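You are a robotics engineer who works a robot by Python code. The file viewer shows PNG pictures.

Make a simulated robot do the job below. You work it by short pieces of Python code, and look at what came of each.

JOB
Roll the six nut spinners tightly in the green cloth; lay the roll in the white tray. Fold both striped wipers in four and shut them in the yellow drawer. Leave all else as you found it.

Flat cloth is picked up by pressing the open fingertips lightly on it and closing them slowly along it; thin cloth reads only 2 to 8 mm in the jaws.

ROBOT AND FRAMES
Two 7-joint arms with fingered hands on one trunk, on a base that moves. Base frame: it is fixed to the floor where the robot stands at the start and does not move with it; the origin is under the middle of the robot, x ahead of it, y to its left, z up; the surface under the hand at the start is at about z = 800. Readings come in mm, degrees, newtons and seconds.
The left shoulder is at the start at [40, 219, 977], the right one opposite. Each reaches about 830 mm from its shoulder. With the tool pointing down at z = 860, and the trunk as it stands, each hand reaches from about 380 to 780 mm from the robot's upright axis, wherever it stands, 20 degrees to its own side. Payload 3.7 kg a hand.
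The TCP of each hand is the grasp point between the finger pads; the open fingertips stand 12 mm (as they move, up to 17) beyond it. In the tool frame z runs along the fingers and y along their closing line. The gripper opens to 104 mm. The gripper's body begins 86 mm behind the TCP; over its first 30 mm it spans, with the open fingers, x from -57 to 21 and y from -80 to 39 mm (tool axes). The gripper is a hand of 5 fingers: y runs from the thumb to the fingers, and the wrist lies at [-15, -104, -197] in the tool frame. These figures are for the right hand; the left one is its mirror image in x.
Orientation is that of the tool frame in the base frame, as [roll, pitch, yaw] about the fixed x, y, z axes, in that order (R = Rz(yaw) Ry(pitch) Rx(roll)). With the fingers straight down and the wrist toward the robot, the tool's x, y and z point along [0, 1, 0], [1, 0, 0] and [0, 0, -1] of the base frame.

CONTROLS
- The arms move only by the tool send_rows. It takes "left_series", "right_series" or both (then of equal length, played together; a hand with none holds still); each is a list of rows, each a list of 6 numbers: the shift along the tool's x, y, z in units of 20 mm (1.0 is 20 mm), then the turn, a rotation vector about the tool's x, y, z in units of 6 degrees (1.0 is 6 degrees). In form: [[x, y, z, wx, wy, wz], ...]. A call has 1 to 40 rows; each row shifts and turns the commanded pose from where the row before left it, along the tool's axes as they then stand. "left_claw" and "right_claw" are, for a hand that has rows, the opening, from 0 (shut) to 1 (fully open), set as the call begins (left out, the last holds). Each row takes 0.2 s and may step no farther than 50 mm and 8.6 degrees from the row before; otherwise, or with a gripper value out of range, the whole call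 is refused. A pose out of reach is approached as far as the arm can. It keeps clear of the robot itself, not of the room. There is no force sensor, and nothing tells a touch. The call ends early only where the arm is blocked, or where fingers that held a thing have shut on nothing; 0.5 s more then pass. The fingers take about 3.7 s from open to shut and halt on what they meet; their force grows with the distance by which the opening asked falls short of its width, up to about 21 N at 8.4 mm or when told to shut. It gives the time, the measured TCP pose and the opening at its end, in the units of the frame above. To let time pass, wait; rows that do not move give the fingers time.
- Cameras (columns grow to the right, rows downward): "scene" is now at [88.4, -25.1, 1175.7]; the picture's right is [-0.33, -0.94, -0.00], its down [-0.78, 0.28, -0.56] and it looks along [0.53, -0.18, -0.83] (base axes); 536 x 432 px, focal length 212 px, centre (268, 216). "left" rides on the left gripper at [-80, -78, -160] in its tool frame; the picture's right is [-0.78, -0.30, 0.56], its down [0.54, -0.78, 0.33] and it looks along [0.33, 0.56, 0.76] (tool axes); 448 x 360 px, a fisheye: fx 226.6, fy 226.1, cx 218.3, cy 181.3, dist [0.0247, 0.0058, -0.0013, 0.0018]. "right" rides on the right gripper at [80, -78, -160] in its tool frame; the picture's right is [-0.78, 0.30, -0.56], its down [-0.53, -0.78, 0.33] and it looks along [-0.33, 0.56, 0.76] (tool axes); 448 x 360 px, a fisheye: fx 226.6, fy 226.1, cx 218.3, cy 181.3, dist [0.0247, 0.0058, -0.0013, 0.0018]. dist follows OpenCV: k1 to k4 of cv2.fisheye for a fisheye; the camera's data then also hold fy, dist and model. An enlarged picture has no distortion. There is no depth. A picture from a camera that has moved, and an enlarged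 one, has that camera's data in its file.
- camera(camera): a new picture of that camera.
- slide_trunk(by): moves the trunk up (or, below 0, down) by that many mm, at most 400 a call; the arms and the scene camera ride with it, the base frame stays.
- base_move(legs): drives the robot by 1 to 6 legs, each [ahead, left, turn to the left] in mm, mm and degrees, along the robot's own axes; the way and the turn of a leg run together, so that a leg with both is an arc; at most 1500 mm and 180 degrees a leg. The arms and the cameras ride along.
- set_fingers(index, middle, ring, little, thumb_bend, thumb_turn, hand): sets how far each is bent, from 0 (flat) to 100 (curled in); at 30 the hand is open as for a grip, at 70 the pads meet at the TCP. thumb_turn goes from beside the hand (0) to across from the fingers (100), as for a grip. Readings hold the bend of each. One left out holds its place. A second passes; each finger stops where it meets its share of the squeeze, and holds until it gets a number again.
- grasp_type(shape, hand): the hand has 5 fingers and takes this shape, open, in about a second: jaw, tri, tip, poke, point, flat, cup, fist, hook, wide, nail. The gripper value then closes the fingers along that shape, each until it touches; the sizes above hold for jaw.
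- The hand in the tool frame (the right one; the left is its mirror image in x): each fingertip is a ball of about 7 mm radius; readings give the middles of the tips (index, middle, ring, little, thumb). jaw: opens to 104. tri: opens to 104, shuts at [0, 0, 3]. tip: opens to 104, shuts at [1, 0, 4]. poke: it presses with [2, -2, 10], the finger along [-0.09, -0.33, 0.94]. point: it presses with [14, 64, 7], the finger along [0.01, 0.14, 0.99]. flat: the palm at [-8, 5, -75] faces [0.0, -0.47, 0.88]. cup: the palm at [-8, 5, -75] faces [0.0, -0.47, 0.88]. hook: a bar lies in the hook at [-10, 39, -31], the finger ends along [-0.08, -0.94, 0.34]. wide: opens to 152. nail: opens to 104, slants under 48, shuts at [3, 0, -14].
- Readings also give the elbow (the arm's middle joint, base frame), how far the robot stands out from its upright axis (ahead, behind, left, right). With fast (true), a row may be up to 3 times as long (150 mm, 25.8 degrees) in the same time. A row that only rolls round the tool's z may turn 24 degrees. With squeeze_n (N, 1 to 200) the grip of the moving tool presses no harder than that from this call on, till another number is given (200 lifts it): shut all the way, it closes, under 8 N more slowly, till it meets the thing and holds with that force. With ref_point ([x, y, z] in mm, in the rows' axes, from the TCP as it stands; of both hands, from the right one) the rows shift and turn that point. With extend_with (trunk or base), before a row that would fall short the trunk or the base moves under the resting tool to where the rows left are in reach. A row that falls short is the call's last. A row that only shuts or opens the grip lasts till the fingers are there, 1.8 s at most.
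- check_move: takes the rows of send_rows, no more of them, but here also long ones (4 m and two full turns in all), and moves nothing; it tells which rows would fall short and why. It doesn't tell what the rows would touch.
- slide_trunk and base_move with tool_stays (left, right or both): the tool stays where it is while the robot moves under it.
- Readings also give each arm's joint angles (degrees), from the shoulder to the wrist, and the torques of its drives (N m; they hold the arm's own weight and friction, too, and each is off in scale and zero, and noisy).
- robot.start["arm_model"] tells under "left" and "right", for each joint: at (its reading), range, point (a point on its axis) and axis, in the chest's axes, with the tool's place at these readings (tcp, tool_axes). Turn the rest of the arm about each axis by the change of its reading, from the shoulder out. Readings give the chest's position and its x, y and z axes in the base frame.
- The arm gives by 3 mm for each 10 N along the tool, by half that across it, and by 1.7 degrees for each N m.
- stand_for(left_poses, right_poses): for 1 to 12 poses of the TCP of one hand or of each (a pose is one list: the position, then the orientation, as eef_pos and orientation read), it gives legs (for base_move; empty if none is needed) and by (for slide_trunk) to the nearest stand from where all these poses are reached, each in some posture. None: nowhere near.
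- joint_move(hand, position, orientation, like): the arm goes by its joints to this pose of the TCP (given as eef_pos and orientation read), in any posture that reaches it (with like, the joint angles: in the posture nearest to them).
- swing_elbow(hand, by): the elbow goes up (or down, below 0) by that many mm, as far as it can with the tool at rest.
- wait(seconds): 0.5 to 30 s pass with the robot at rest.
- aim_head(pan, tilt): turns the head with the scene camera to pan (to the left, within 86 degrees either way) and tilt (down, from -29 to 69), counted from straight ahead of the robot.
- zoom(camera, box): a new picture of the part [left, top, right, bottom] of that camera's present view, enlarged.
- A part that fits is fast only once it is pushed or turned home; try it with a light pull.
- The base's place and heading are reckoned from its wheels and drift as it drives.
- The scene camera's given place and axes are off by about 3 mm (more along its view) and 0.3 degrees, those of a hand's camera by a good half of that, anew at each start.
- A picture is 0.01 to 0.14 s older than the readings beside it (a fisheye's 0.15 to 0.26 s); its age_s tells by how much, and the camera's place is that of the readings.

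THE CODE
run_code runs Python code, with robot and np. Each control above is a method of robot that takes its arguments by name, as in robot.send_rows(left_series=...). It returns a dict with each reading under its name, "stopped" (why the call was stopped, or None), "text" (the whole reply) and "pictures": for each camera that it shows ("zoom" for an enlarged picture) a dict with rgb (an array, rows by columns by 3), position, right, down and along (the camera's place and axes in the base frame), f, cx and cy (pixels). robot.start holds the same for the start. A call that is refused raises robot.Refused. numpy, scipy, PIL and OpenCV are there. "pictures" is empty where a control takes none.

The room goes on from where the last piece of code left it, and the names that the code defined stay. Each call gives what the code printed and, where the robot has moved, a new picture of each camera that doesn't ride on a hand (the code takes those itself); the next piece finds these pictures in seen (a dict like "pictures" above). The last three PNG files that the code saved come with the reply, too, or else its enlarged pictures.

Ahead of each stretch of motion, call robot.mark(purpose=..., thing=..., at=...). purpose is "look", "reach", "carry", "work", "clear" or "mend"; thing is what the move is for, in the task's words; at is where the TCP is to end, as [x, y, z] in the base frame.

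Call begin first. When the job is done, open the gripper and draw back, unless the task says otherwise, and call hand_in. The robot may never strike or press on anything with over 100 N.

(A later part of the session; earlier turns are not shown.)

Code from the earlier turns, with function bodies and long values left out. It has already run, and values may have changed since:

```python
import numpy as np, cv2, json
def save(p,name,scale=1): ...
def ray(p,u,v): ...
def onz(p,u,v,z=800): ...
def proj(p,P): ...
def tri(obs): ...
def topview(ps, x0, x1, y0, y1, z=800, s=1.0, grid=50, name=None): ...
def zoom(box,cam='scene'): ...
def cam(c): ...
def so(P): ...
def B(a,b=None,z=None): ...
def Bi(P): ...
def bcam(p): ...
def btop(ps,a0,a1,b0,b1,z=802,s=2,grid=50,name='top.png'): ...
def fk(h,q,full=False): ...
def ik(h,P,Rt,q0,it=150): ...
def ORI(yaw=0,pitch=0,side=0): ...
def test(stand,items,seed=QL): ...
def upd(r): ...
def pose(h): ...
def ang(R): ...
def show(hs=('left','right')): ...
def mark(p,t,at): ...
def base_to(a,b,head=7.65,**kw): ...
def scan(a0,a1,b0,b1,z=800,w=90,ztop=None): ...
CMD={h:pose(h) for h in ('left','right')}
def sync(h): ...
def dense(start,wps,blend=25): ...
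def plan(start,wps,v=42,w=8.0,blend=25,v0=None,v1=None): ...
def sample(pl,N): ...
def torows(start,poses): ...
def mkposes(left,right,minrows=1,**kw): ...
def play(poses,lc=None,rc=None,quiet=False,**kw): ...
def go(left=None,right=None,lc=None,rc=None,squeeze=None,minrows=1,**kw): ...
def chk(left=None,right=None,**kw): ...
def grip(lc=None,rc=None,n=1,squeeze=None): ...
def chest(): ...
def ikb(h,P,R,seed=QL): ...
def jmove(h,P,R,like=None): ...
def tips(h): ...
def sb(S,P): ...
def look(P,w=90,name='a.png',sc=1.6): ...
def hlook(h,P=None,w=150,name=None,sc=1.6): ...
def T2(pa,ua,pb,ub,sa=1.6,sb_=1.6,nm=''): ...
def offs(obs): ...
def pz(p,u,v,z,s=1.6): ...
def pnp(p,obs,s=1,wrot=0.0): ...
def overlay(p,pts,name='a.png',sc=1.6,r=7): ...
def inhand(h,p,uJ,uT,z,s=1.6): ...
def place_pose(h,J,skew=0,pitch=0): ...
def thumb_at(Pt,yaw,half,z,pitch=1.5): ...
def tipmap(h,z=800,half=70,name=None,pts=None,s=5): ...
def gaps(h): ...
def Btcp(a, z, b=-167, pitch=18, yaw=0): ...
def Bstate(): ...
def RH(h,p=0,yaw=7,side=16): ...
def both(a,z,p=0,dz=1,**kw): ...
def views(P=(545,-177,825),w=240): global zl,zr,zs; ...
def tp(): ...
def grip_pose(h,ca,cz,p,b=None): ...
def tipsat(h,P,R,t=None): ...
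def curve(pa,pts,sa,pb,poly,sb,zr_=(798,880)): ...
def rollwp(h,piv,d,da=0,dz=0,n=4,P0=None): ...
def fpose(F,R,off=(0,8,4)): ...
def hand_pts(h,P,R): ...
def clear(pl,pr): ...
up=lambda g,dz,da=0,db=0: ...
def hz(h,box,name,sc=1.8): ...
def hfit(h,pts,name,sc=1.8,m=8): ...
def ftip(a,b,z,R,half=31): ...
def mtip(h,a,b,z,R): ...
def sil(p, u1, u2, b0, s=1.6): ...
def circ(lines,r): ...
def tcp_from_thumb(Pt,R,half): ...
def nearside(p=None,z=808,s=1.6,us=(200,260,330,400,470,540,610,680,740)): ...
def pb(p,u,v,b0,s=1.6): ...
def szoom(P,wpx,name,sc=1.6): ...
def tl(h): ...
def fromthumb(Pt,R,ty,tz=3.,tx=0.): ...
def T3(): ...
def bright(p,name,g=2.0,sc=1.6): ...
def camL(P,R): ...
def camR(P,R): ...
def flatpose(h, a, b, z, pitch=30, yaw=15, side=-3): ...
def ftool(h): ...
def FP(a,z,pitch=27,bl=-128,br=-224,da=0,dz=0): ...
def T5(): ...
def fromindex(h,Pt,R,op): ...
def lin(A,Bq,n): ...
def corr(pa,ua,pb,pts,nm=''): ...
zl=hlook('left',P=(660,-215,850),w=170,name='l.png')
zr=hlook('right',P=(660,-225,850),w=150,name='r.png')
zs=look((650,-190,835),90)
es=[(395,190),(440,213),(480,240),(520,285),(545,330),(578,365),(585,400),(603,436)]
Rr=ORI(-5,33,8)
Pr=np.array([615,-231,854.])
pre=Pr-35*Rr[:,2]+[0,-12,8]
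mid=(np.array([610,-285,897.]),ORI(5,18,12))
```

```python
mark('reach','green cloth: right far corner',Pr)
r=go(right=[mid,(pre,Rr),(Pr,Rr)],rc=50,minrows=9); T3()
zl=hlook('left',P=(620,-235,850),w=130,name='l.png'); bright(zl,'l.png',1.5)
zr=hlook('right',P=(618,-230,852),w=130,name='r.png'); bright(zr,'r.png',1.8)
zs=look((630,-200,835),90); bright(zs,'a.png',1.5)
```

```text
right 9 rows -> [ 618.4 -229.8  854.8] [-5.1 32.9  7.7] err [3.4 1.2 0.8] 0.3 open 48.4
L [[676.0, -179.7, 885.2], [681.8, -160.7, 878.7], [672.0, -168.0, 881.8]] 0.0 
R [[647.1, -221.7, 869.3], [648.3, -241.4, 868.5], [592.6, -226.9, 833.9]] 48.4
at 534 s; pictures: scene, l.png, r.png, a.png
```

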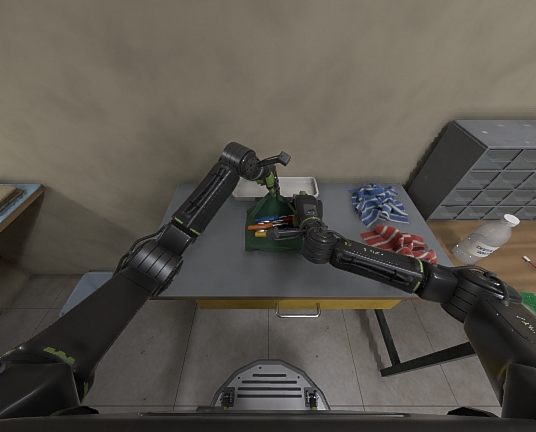

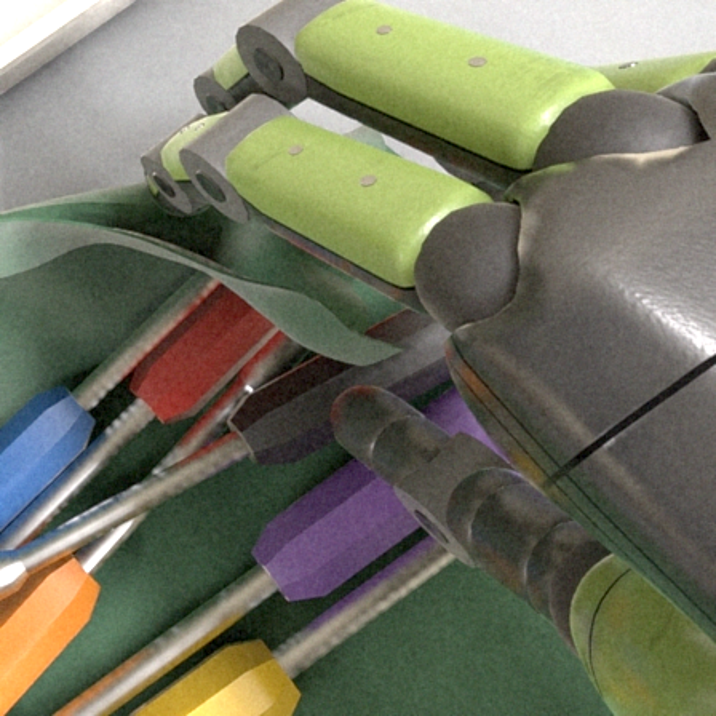

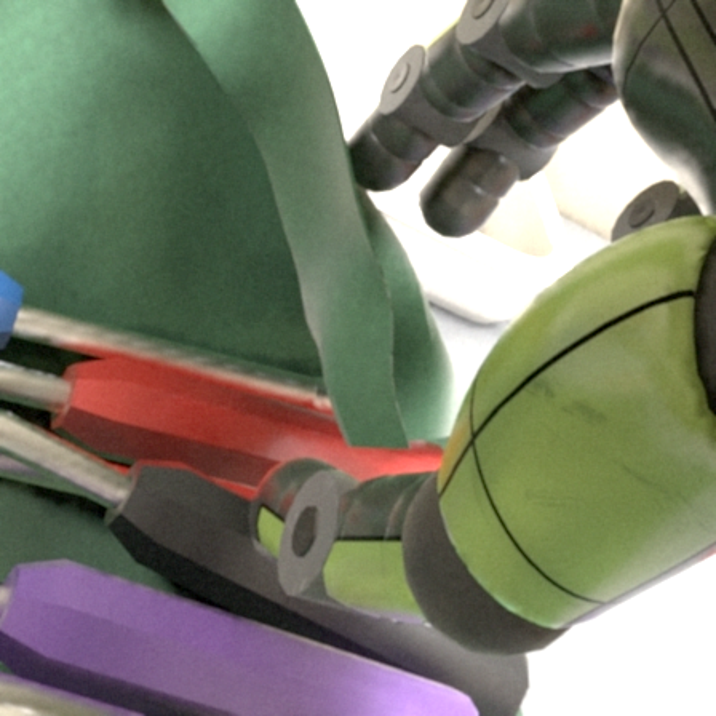

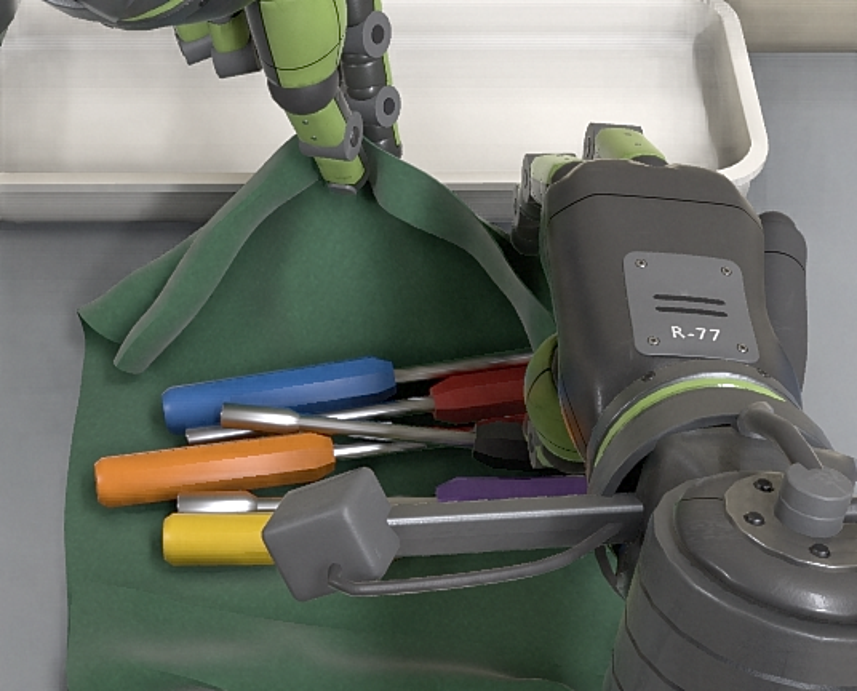

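```python
mark('work','green cloth: pinch the right far corner',Pr)
r=go(right=[(Pr+5*Rr[:,2]+[-1,0,0],Rr)],rc=0,squeeze=18,minrows=10); print(gaps('right')); T3()
r=go(right=[((645,-245,872),ORI(3,22,10))],minrows=4); print(gaps('right')); T3()
zl=hlook('left',P=(650,-230,865),w=150,name='l.png'); bright(zl,'l.png',1.5)
zr=hlook('right',P=(650,-230,865),w=150,name='r.png'); bright(zr,'r.png',1.8)
zs=look((650,-190,845),90); bright(zs,'a.png',1.5)
```

```text
right 10 rows -> [ 619.7 -229.3  851.5] [-5.  32.9  7.7] err [2.9 1.2 1.7] 0.3 open 0.0
(array([ 9.7, 12.2]), [[2.6, 3.0, 3.9], [-8.8, -4.4, 2.1], [3.1, -6.7, 3.1]])
L [[675.8, -179.6, 885.1], [681.6, -160.5, 878.6], [671.8, -167.9, 881.7]] 0.0 
R [[624.4, -226.6, 850.2], [617.0, -237.6, 846.4], [615.8, -225.5, 845.6]] 0.0
right 4 rows -> [ 647.9 -243.2  873.1] [ 2.8 21.7  9.8] err [2.9 1.8 1.1] 0.4 open 0.0
(array([ 9.7, 12.2]), [[2.6, 3.0, 3.9], [-8.8, -4.4, 2.1], [3.1, -6.7, 3.1]])
L [[676.0, -179.9, 885.1], [681.8, -160.9, 878.6], [671.9, -168.2, 881.7]] 0.0 
R [[651.8, -239.8, 871.1], [645.5, -251.7, 868.2], [642.4, -239.9, 868.3]] 0.0
at 539 s; pictures: scene, l.png, r.png, a.png
```

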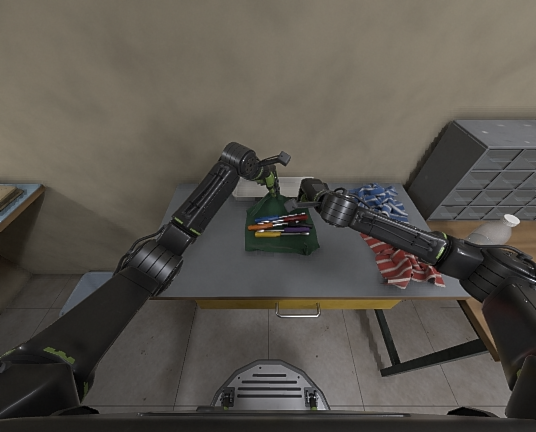

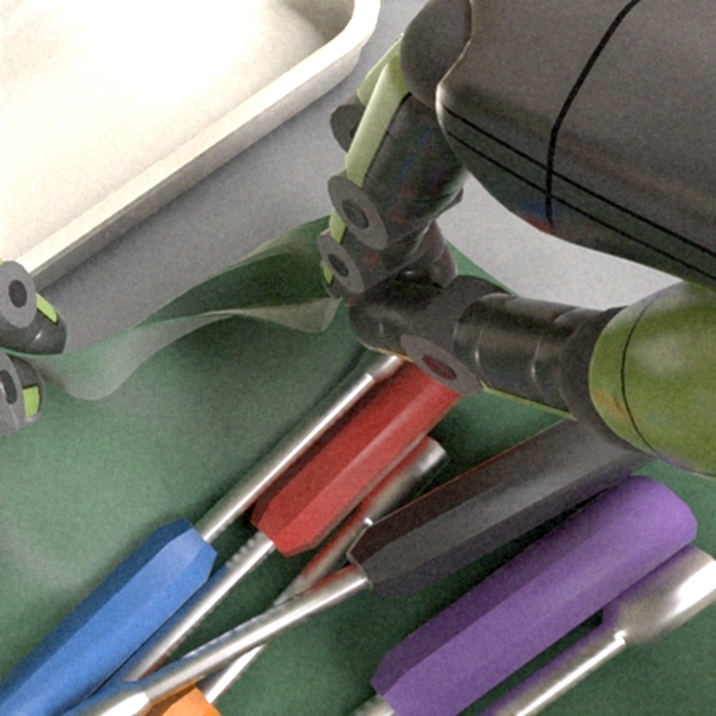

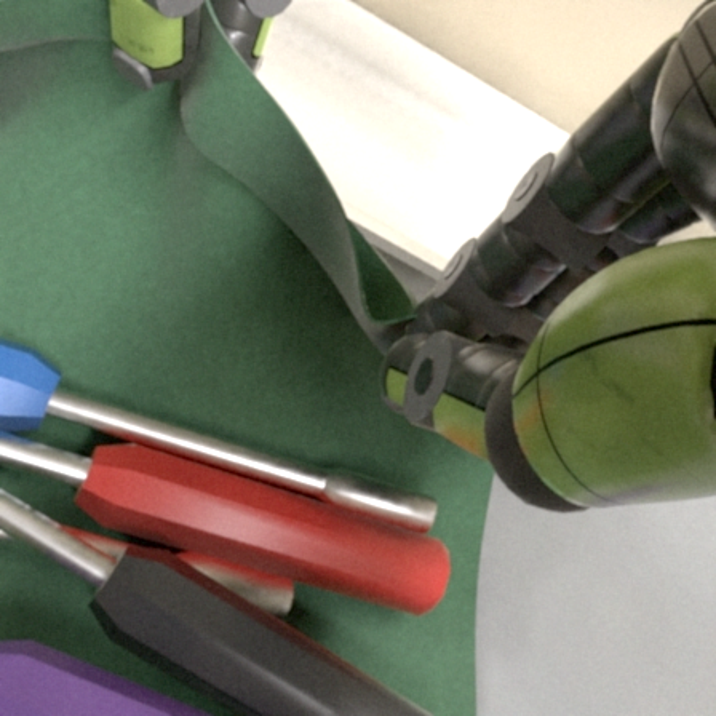

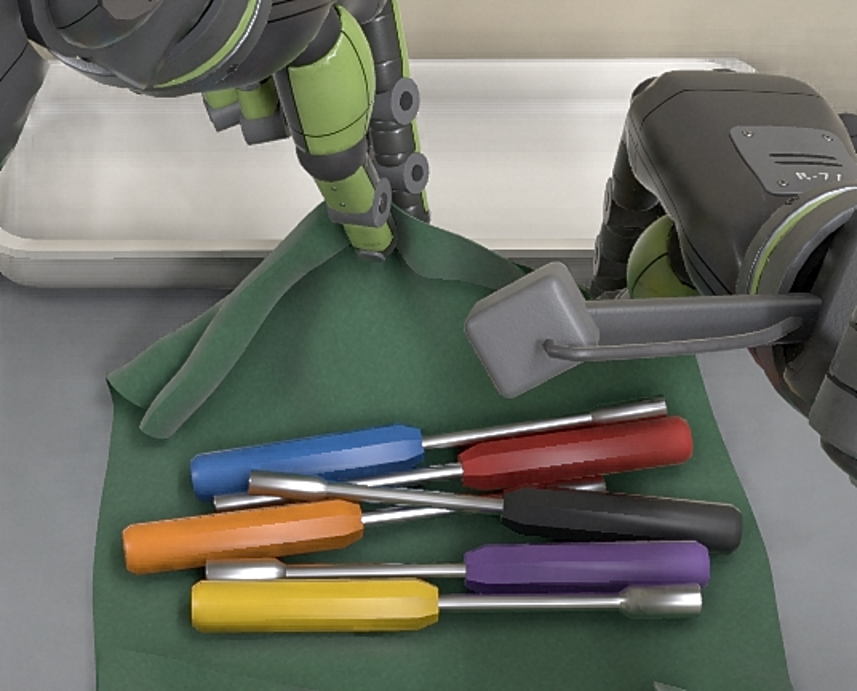

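```python
Rr=ORI(10,8,16); Pr=np.array([680,-250,876.]); Rl=ORI(-12,0,-16); Pl=np.array([680,-170,881.])
print(clear((Pl,Rl),(Pr,Rr)))
for y,p,s in [(10,15,16),(15,20,16),(15,15,22),(13,22,14)]: print(y,p,s,clear((Pl,Rl),(Pr,ORI(y,p,s))))
```

```text
3.237291845707823
10 15 16 20.113744358256
15 20 16 30.79099426146084
15 15 22 30.46515749937202
13 22 14 32.34920444810975
at 539 s; pictures: none, as the robot has not moved
```

```python
Rr=ORI(13,20,14)
mark('work','green cloth: spread the far edge',(680,-100,879))
r=go(left=[(Pl,Rl)],right=[(Pr,Rr)],minrows=4); print(gaps('left'),gaps('right'))
r=go(left=[((680,-140,880),ORI(-12,0,-12))],lc=0,squeeze=1.5,minrows=6); print(gaps('left'),gaps('right')); T3()
zl=hlook('left',P=(680,-180,870),w=200,name='l.png'); bright(zl,'l.png',1.5)
zr=hlook('right',P=(675,-170,865),w=200,name='r.png'); bright(zr,'r.png',1.8)
zs=look((660,-180,850),90); bright(zs,'a.png',1.5)
```

```text
left 4 rows -> [ 680.5 -169.6  879.5] [-11.9   0.3 -16.3] err [ 0.5  0.4 -1.5] 0.4 open 0.0
right 4 rows -> [ 683.2 -249.2  877.3] [12.9 19.9 13.7] err [3.2 0.8 1.3] 0.3 open 0.0
(array([12.9, 12.6]), [[-10.0, -0.2, 3.2], [10.9, 1.5, 3.9], [1.2, -6.6, 3.5]]) (array([10.3, 16.4]), [[1.0, 6.4, 5.7], [-10.2, -10.3, -2.6], [3.7, -2.6, 1.4]])
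left 6 rows -> [ 680.1 -142.   878.7] [-12.1   0.3 -12.3] err [ 0.1 -2.  -1.3] 0.4 open 0.0
(array([15.5, 15.6]), [[-10.9, 4.5, 5.2], [8.6, 3.9, 4.7], [-1.6, -7.8, 3.6]]) (array([10.5, 17.3]), [[1.2, 7.1, 5.2], [-10.2, -10.3, -2.6], [4.5, -2.3, 1.8]])
L [[682.0, -154.4, 876.0], [685.4, -135.6, 872.3], [672.0, -142.6, 875.5]] 0.0 
R [[689.3, -241.1, 875.5], [674.7, -257.8, 874.1], [678.8, -241.1, 876.2]] 0.0
at 544 s; pictures: scene, l.png, r.png, a.png
```

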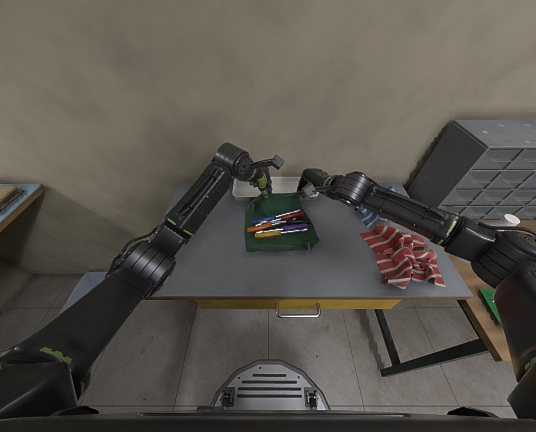

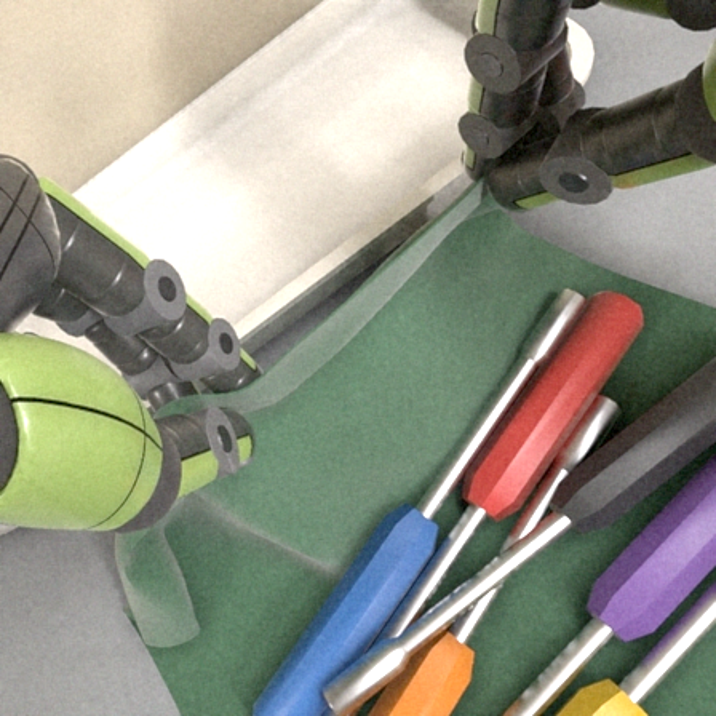

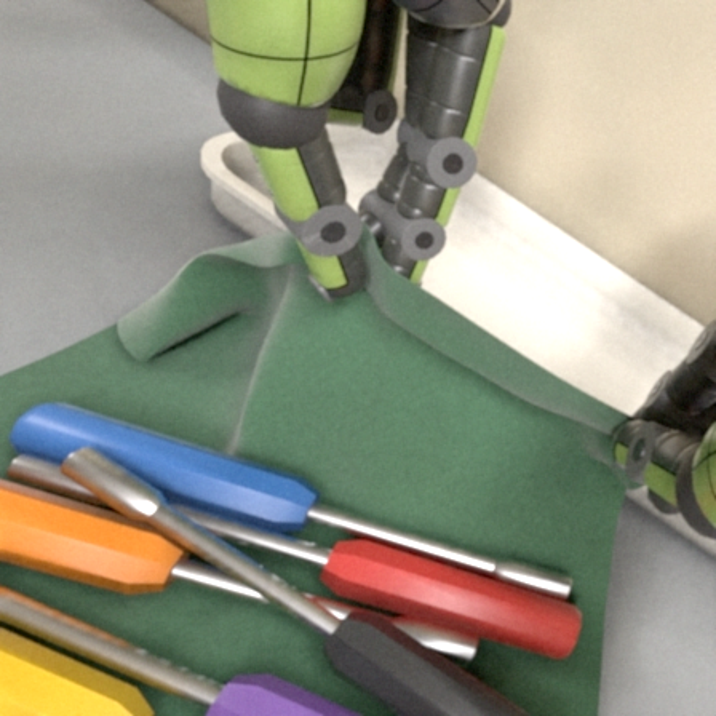

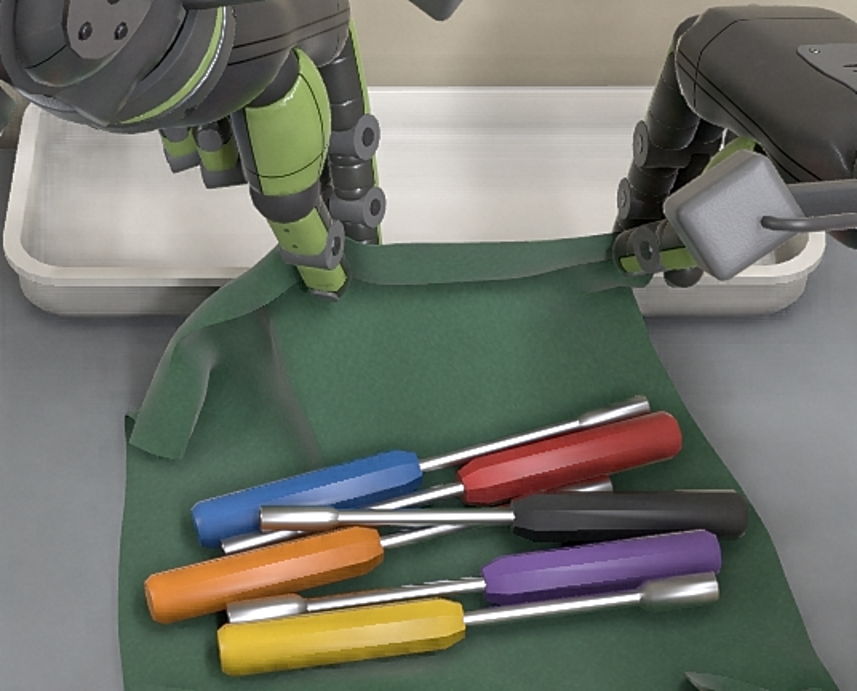

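```python
r=go(right=[((678,-270,876),Rr)],minrows=4); print(gaps('left'),gaps('right')); show()
zl=hlook('left',P=(680,-180,870),w=200,name='l.png'); bright(zl,'l.png',1.5)
zr=hlook('right',P=(675,-190,865),w=220,name='r.png'); bright(zr,'r.png',1.8)
zs=look((660,-180,850),90); bright(zs,'a.png',1.5)
```

```text
right 4 rows -> [ 680.2 -264.9  877.3] [13.1 20.  13.8] err [2.2 5.1 1.3] 0.2 open 0.0
(array([15.7, 17. ]), [[-11.0, 5.6, 5.2], [8.8, 3.3, 4.4], [-3.7, -8.2, 4.1]]) (array([10. , 17.5]), [[1.2, 7.1, 5.2], [-10.2, -10.3, -2.6], [4.4, -1.8, 1.9]])
left [ 680.  -142.3  879.1] [-12.1   0.3 -12.3] open 0.0 tri q [ 54.   7. -39.  73.  31. -74.  29.] elb [360.  95. 972.]
right [ 680.2 -264.9  877.3] [13.1 20.  13.8] open 0.0 tri q [ 65.  42. -76.  91.  38. -34.  55.] elb [ 322. -564. 1044.]
t 545.3 base [  57.4 -149.5] 7.5 chest z 1146.3
at 546 s; pictures: scene, l.png, r.png, a.png
```

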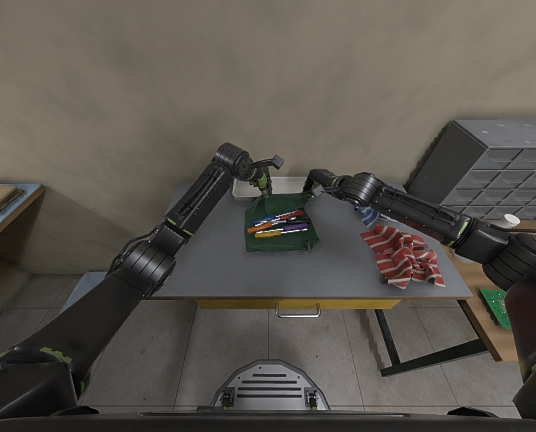

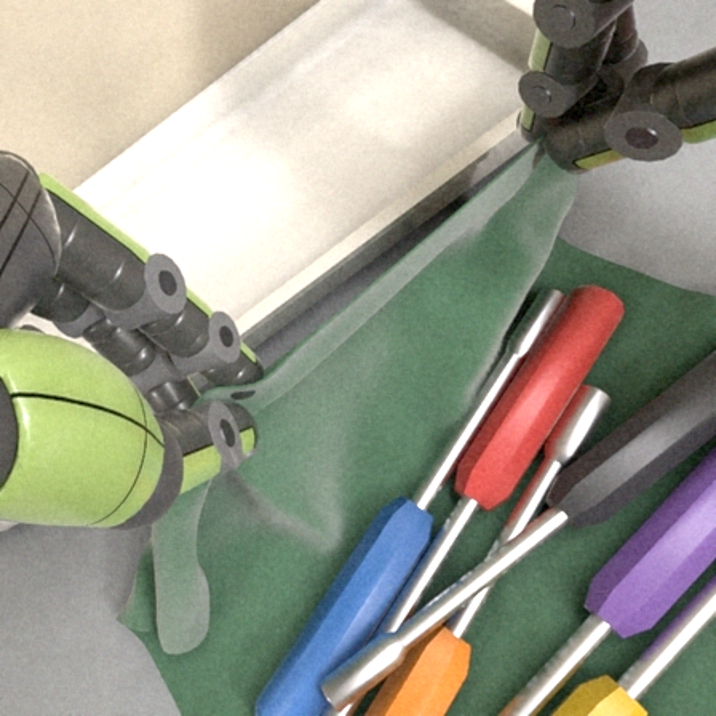

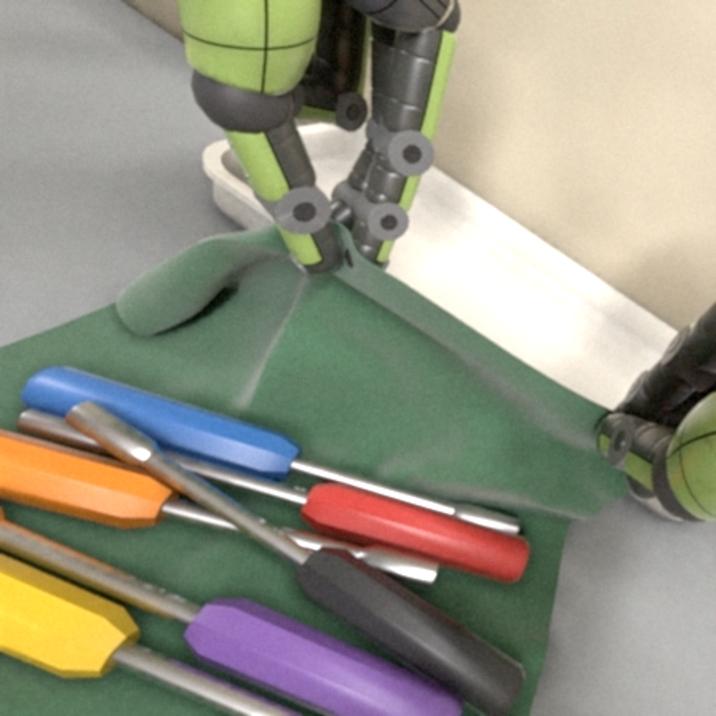

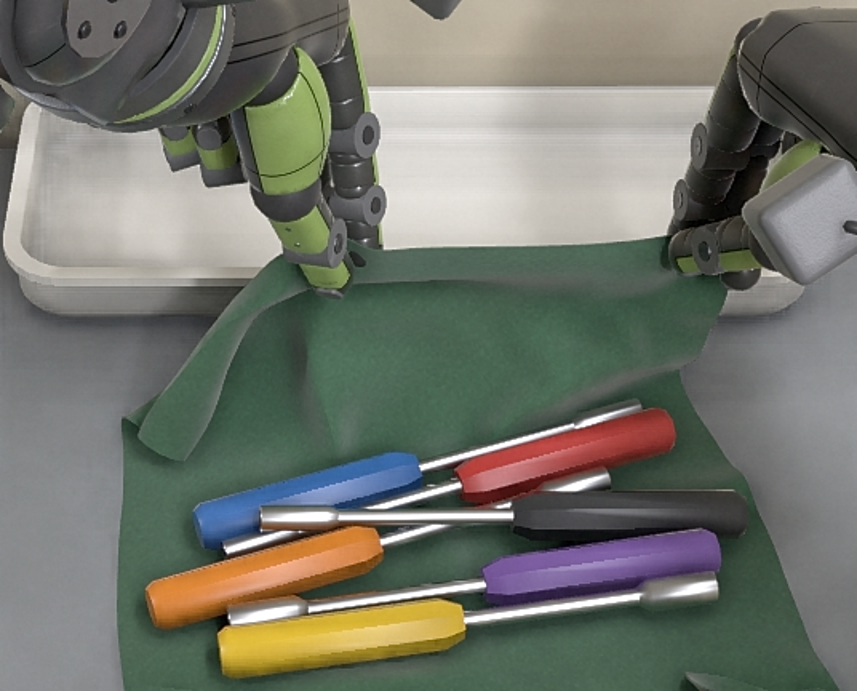

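```python
mark('mend','green cloth: lay the far flap on the rim',(722,-158,850))
Rl=ORI(-20,5,-14)
print(clear((np.array([724,-160,850.]),Rl),(np.array([718,-255,852.]),ORI(13,24,14))))
r=go(left=[((684,-156,878),ORI(-13,0,-13)),((724,-160,850),Rl)],right=[((680,-256,874),Rr),((716,-255,852),ORI(13,24,14))],minrows=7); print(gaps('left'),gaps('right'))
zl=hlook('left',P=(690,-130,830),w=220,name='l.png'); bright(zl,'l.png',1.5)
zr=hlook('right',P=(680,-130,825),w=170,name='r.png'); bright(zr,'r.png',1.8)
zs=look((670,-170,830),90); bright(zs,'a.png',1.5)
```

```text
42.32270005688415
left 7 rows -> [ 725.5 -160.   848.7] [-19.8   5.5 -14.1] err [ 1.5  0.  -1.3] 0.6 open 0.0
right 7 rows -> [ 718.9 -253.8  853.1] [13.  23.7 13.6] err [2.9 1.2 1.1] 0.5 open 0.0
(array([13.9, 15.3]), [[-9.5, 3.4, 3.8], [8.8, 3.3, 4.4], [-1.5, -8.0, 4.2]]) (array([10.1, 17.9]), [[1.2, 8.9, 5.0], [-10.2, -10.3, -2.6], [4.0, 0.0, 1.2]])
at 549 s; pictures: scene, l.png, r.png, a.png
```

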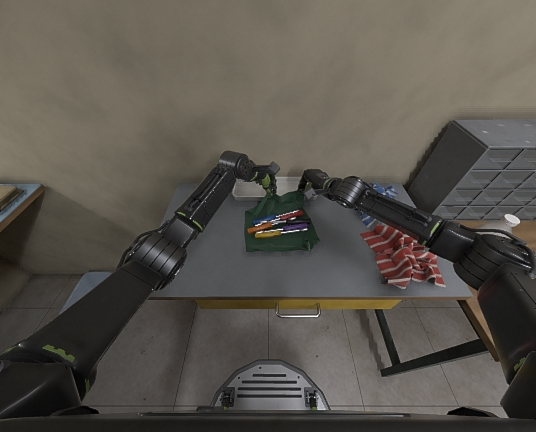

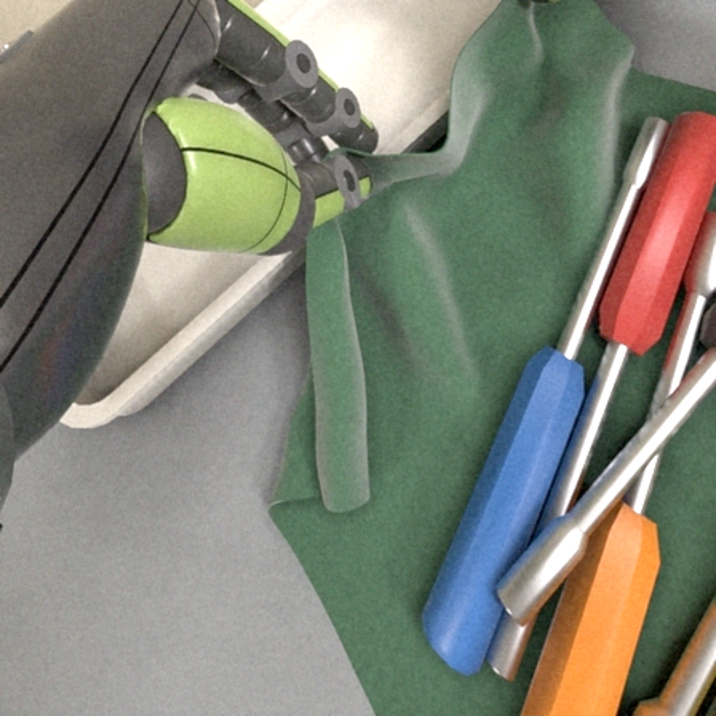

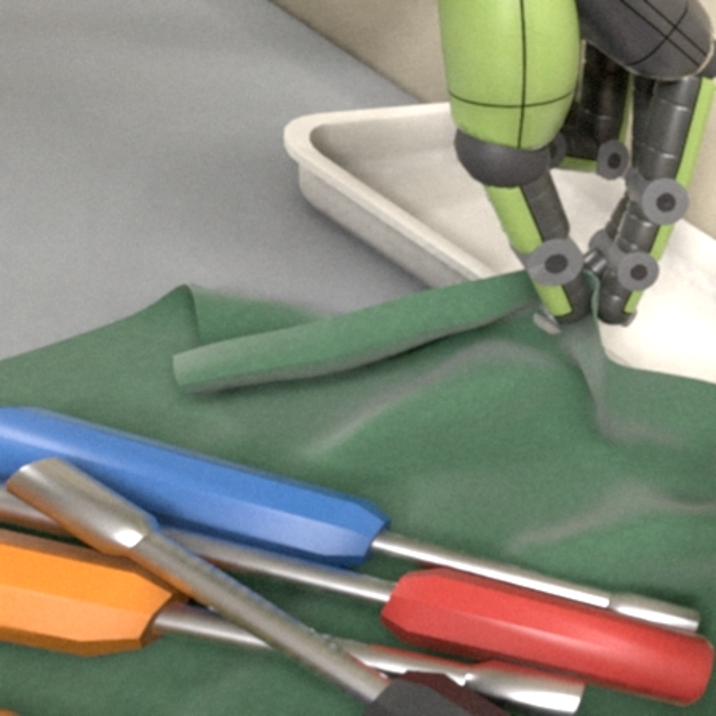

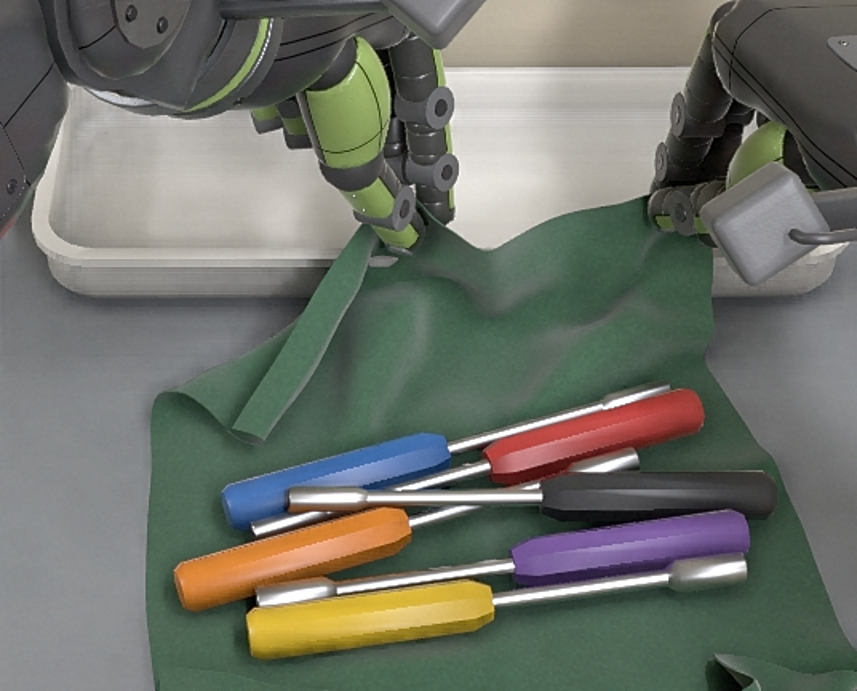

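```python
mark('reach','green cloth: left far corner',(670,-112,870))
r=go(left=[((728,-160,852),Rl)],lc=30,squeeze=18,minrows=5)
r=go(left=[((722,-152,882),ORI(-15,8,-10)),((672,-112,872),ORI(0,10,0))],minrows=6); T3()
zl=hlook('left',P=(680,-125,820),w=140,name='l.png'); bright(zl,'l.png',1.5)
zr=hlook('right',P=(680,-130,820),w=130,name='r.png'); bright(zr,'r.png',1.8)
zs=look((670,-170,830),90); bright(zs,'a.png',1.5)
```

```text
left 5 rows -> [ 728.2 -159.6  850.6] [-20.1   5.4 -14.1] err [ 0.2  0.4 -1.4] 0.4 open 28.5
left 6 rows -> [ 672.  -111.8  869.9] [ 0.  10.3  0. ] err [ 0.   0.2 -2.1] 0.3 open 28.5
L [[694.5, -120.5, 870.5], [694.7, -103.7, 870.8], [650.1, -112.4, 862.5]] 28.5 
R [[728.2, -249.4, 852.5], [712.1, -266.4, 849.1], [718.1, -249.9, 852.9]] 0.0
at 553 s; pictures: scene, l.png, r.png, a.png
```

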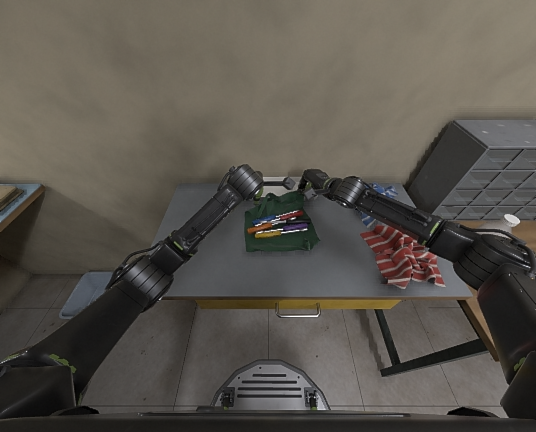

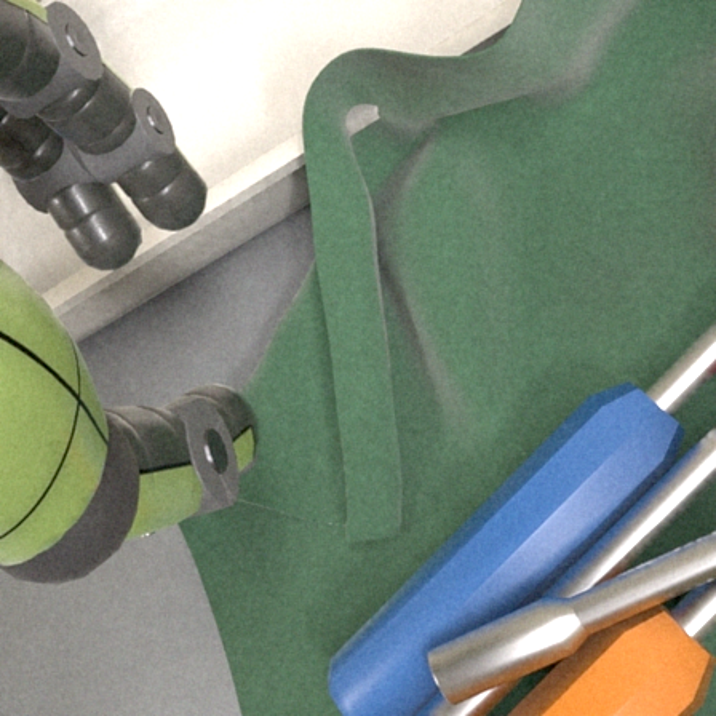

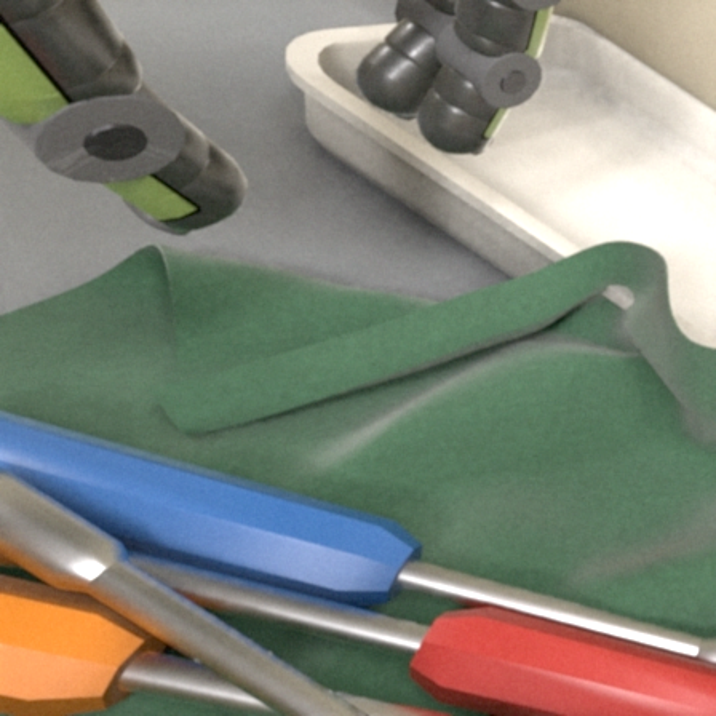

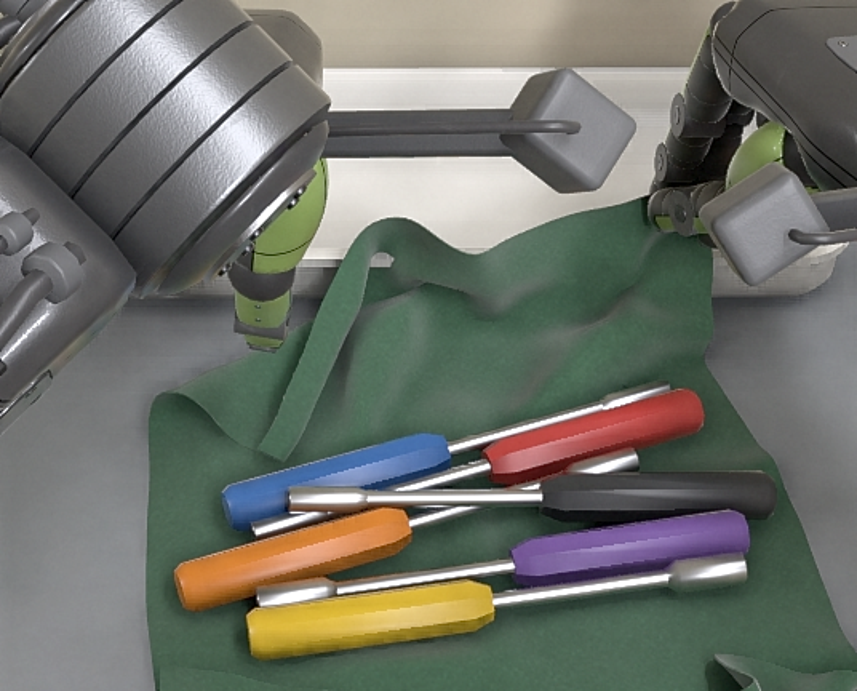

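```python
T2(zl,(400,533),zs,(285,460),nm='corner fold'); T2(zl,(346,540),zs,(259,448),nm='corner edge')
fs=[(285,460),(315,408),(340,350),(365,290),(372,255)]; es=[(259,448),(290,380),(315,320),(345,260),(365,230)]
for u in [(399,460),(395,400),(388,340),(381,280)]: corr(zl,u,zs,fs,'fold')
for u in [(342,460),(335,400),(327,340),(318,280)]: corr(zl,u,zs,es,'edge')
for y,s in [(20,-8),(30,-8),(30,-15),(40,-15)]:
    R=ORI(y,0,s); print(y,s,round(clear((np.array([670,-130,815.]),R),CMD['right'])))
```

```text
corner fold [ 641.7 -117.3  803.3] [0.7 0.7]
corner edge [ 642.9 -107.8  808.7] [0.4 0.4]
fold [ 663.1 -117.3  783.9] 0.0 [290. 452.]
fold [ 672.4 -124.6  792.7] 0.0 [309. 418.]
fold [ 682.7 -130.7  800.3] 0.1 [325. 385.]
fold [ 696.6 -135.3  801.7] 0.1 [338. 356.]
edge [ 661.4 -110.6  801.6] 0.0 [270. 424.]
edge [ 672.5 -115.6  806.3] 0.0 [284. 394.]
edge [ 683.9 -120.6  811.4] 0.1 [298. 362.]
edge [ 696.9 -125.   814.5] 0.1 [310. 332.]
20 -8 8
30 -8 16
30 -15 18
40 -15 24
at 553 s; pictures: none, as the robot has not moved
```

```python
from scipy.optimize import least_squares
def fixcam(p,obs):
    "obs: [(bench point, pixel in 1.6x)], returns copy with corrected position"
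    def f(d):
        q=dict(p); q['position']=np.array(p['position'])+d
        return np.concatenate([np.array(proj(q,B(P)))*1.6-np.array(u) for P,u in obs])
    s=least_squares(f,np.zeros(3)); q=dict(p); q['position']=np.array(p['position'])+s.x
    print('cam shift',(Bi(q['position'])-Bi(np.array(p['position']))).round(1),'res',np.abs(s.fun).max().round(1)); return q
tl=tips('left')
bn=pz(zs,448,450,811); rn=pz(zs,487,466,811); on=pz(zs,410,522,811); cf=np.array([642,-117,804.])
print(bn,rn,on)
zrc=fixcam(zr,[(bn,(408,572)),(rn,(425,638)),(on,(128,672)),(tl[0],(457,118)),(tl[4],(208,190))])
T2(zrc,(192,435),zs,(285,460),nm='corner fold'); T2(zrc,(160,405),zs,(259,448),nm='corner edge'); T2(zrc,(158,247),zs,(160,393),nm='bight left')
for u in [(260,416),(330,397),(390,378),(450,360),(520,338)]: corr(zrc,u,zs,fs,'fold')
for u in [(230,376),(300,352),(370,328),(440,303)]: corr(zrc,u,zs,es,'edge')
```

```text
[ 640.24287447 -175.8929636   811.        ] [ 632.5766359  -189.66941045  811.        ] [ 606.62385066 -161.75876506  811.        ]
cam shift [-1.7 -8.3  0.5] res 15.3
corner fold [ 641.6 -117.   803.4] [0.4 0.4]
corner edge [ 642.5 -108.2  807.1] [1.8 1.8]
bight left [665.8 -70.6 812.7] [0.9 0.9]
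fold [ 651.4 -121.   804.5] 0.0 [297. 439.]
fold [ 662.  -126.3  807.1] 0.1 [312. 413.]
fold [ 672.5 -130.5  809.6] 0.0 [324. 388.]
fold [ 684.5 -134.6  811.2] 0.0 [335. 362.]
fold [ 700.2 -139.6  813. ] 0.2 [349. 329.]
edge [ 653.2 -109.9  807.1] 0.1 [267. 431.]
edge [ 664.  -114.8  811.8] 0.0 [281. 400.]
edge [ 675.9 -120.   816.5] 0.0 [295. 368.]
edge [ 689.  -125.4  822. ] 0.2 [310. 332.]
at 553 s; pictures: none, as the robot has not moved
```

```python
PRr=CMD['right'][0]
for y,s in [(35,-5),(45,-5),(55,-5),(45,-10)]:
    R=ORI(y,0,s); P=np.array([676,-126,814.]); print(y,s,round(clear((P,R),CMD['right'])),round(clear((P,R),(PRr,ORI(25,15,24)))),[round(clear((P+[0,0,h],ORI(y*k,0,s)),CMD['right'])) for h,k in((20,0.9),(40,0.5))])
Rl=ORI(45,0,-6); Pl=np.array([676,-126,814.5])
r=chk(left=[(Pl+[0,0,25],Rl),(Pl,Rl)])
```

```text
35 -5 25 38 [28, 22]
45 -5 10 46 [25, 26]
55 -5 -2 38 [14, 31]
45 -10 19 46 [34, 31]
7 rows: every row is in reach
left fingertips at the last pose, as now bent (base frame): [[708.0, -23.0, 810.0], [695.0, -12.0, 808.0], [659.0, -22.0, 865.0], [647.0, -15.0, 870.0], [674.0, -53.0, 810.0]]
at 553 s; pictures: scene
```

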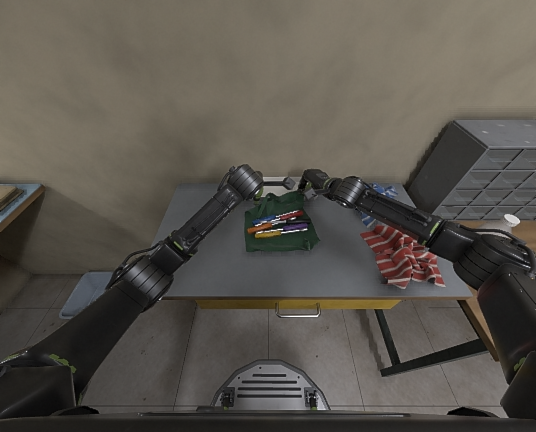

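```python
Rl=ORI(44,4,-7); Pl=np.array([672.5,-125,815.5])
mark('reach','green cloth: left far corner',Pl)
r=go(left=[(Pl+[0,0,28],Rl),(Pl,Rl)],lc=23); T3()
zl=hlook('left',P=(673,-125,812),w=110,name='l.png'); bright(zl,'l.png',1.5)
zr=hlook('right',P=(673,-120,815),w=90,name='r.png'); bright(zr,'r.png',1.8)
zs=look((670,-150,825),70); bright(zs,'a.png',1.5)
```

```text
left 7 rows -> [ 672.7 -125.   813.5] [44.3  4.  -7.3] err [ 0.2  0.  -2. ] 0.4 open 21.8
L [[692.2, -119.0, 811.9], [681.3, -105.4, 810.6], [659.7, -138.1, 809.0]] 21.8 
R [[728.2, -249.7, 852.5], [712.1, -266.7, 849.1], [718.1, -250.2, 852.9]] 0.0
at 555 s; pictures: scene, l.png, r.png, a.png
```

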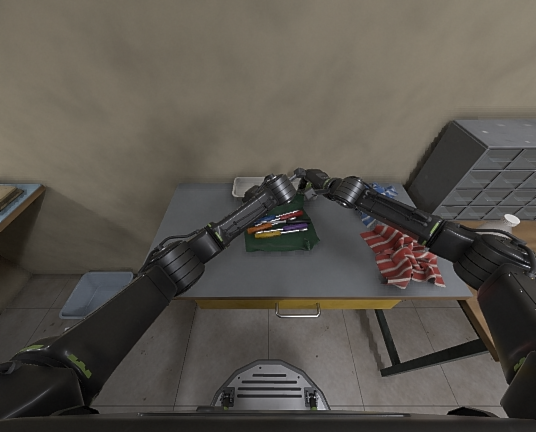

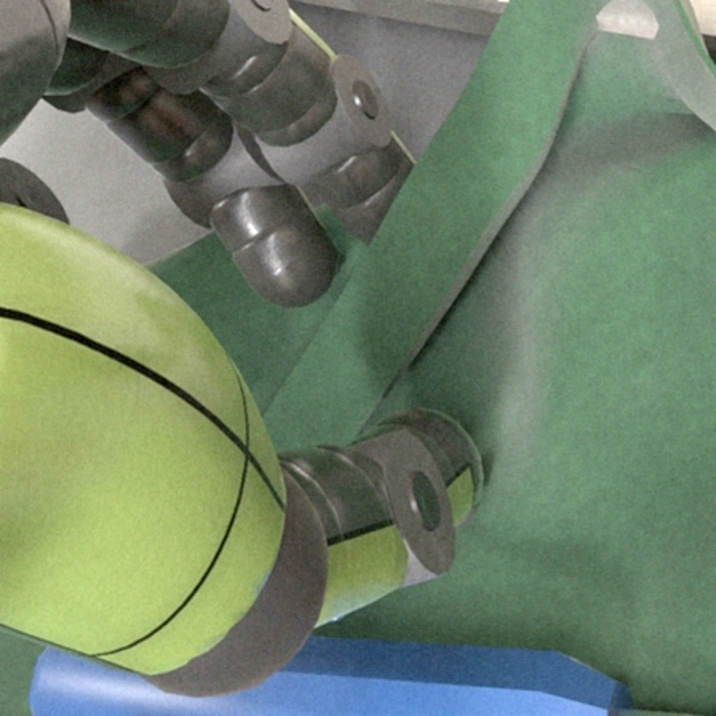

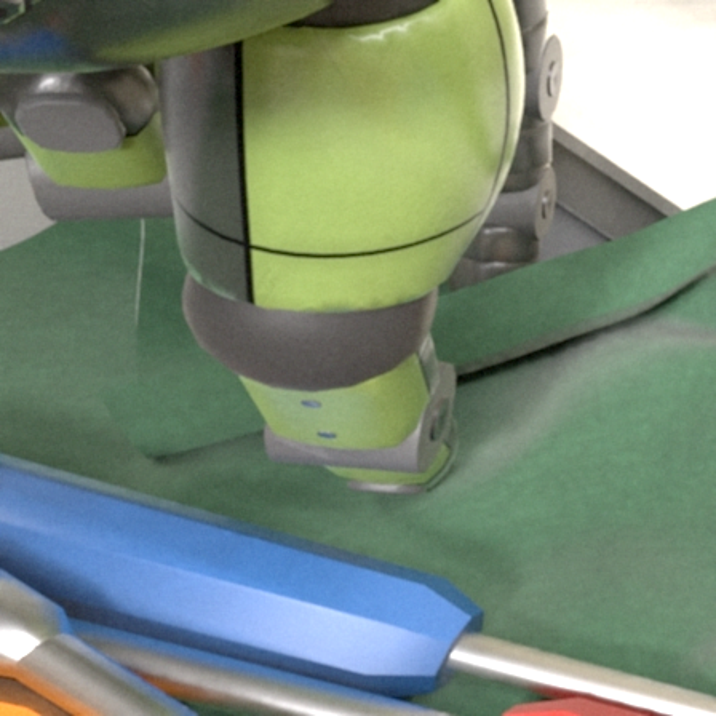

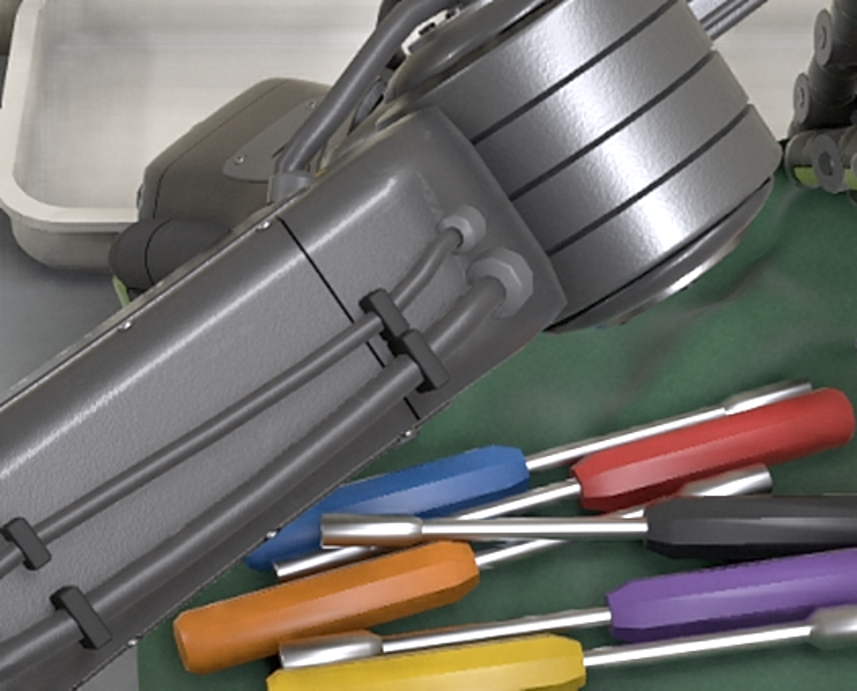

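```python
mark('work','green cloth: pinch the left far corner',Pl)
r=go(left=[(Pl+[-3,-3,1.2],Rl)],lc=0,squeeze=18,minrows=6); print(gaps('left')); T3()
r=go(left=[((676,-122,835),ORI(35,4,-7)),((695,-105,860),ORI(10,8,-6))],minrows=6); print(gaps('left')); T3()
zl=hlook('left',P=(690,-130,840),w=200,name='l.png'); bright(zl,'l.png',1.5)
zr=hlook('right',P=(690,-130,835),w=170,name='r.png'); bright(zr,'r.png',1.8)
zs=look((660,-170,830),100); bright(zs,'a.png',1.5)
```

```text
left 6 rows -> [ 669.2 -127.4  814.5] [44.1  4.1 -7.1] err [-0.3  0.6 -2.2] 0.1 open 0.0
(array([13.5, 12.3]), [[-10.4, 0.9, 3.8], [7.1, 2.6, 5.2], [0.2, -7.4, 3.3]])
L [[677.5, -134.4, 812.1], [666.9, -120.7, 808.7], [664.2, -132.5, 810.7]] 0.0 
R [[728.3, -249.8, 852.7], [712.2, -266.7, 849.3], [718.2, -250.2, 853.1]] 0.0
left 6 rows -> [ 694.6 -104.3  857.8] [10.1  8.2 -6.2] err [-0.4  0.7 -2.2] 0.2 open 0.0
(array([12. , 12.3]), [[-8.9, 0.4, 3.8], [7.1, 2.6, 5.2], [0.2, -7.4, 3.3]])
L [[697.0, -113.3, 855.1], [696.8, -97.3, 852.3], [687.9, -105.7, 853.5]] 0.0 
R [[728.4, -249.4, 852.6], [712.3, -266.3, 849.2], [718.4, -249.8, 853.0]] 0.0
at 560 s; pictures: scene, l.png, r.png, a.png
```

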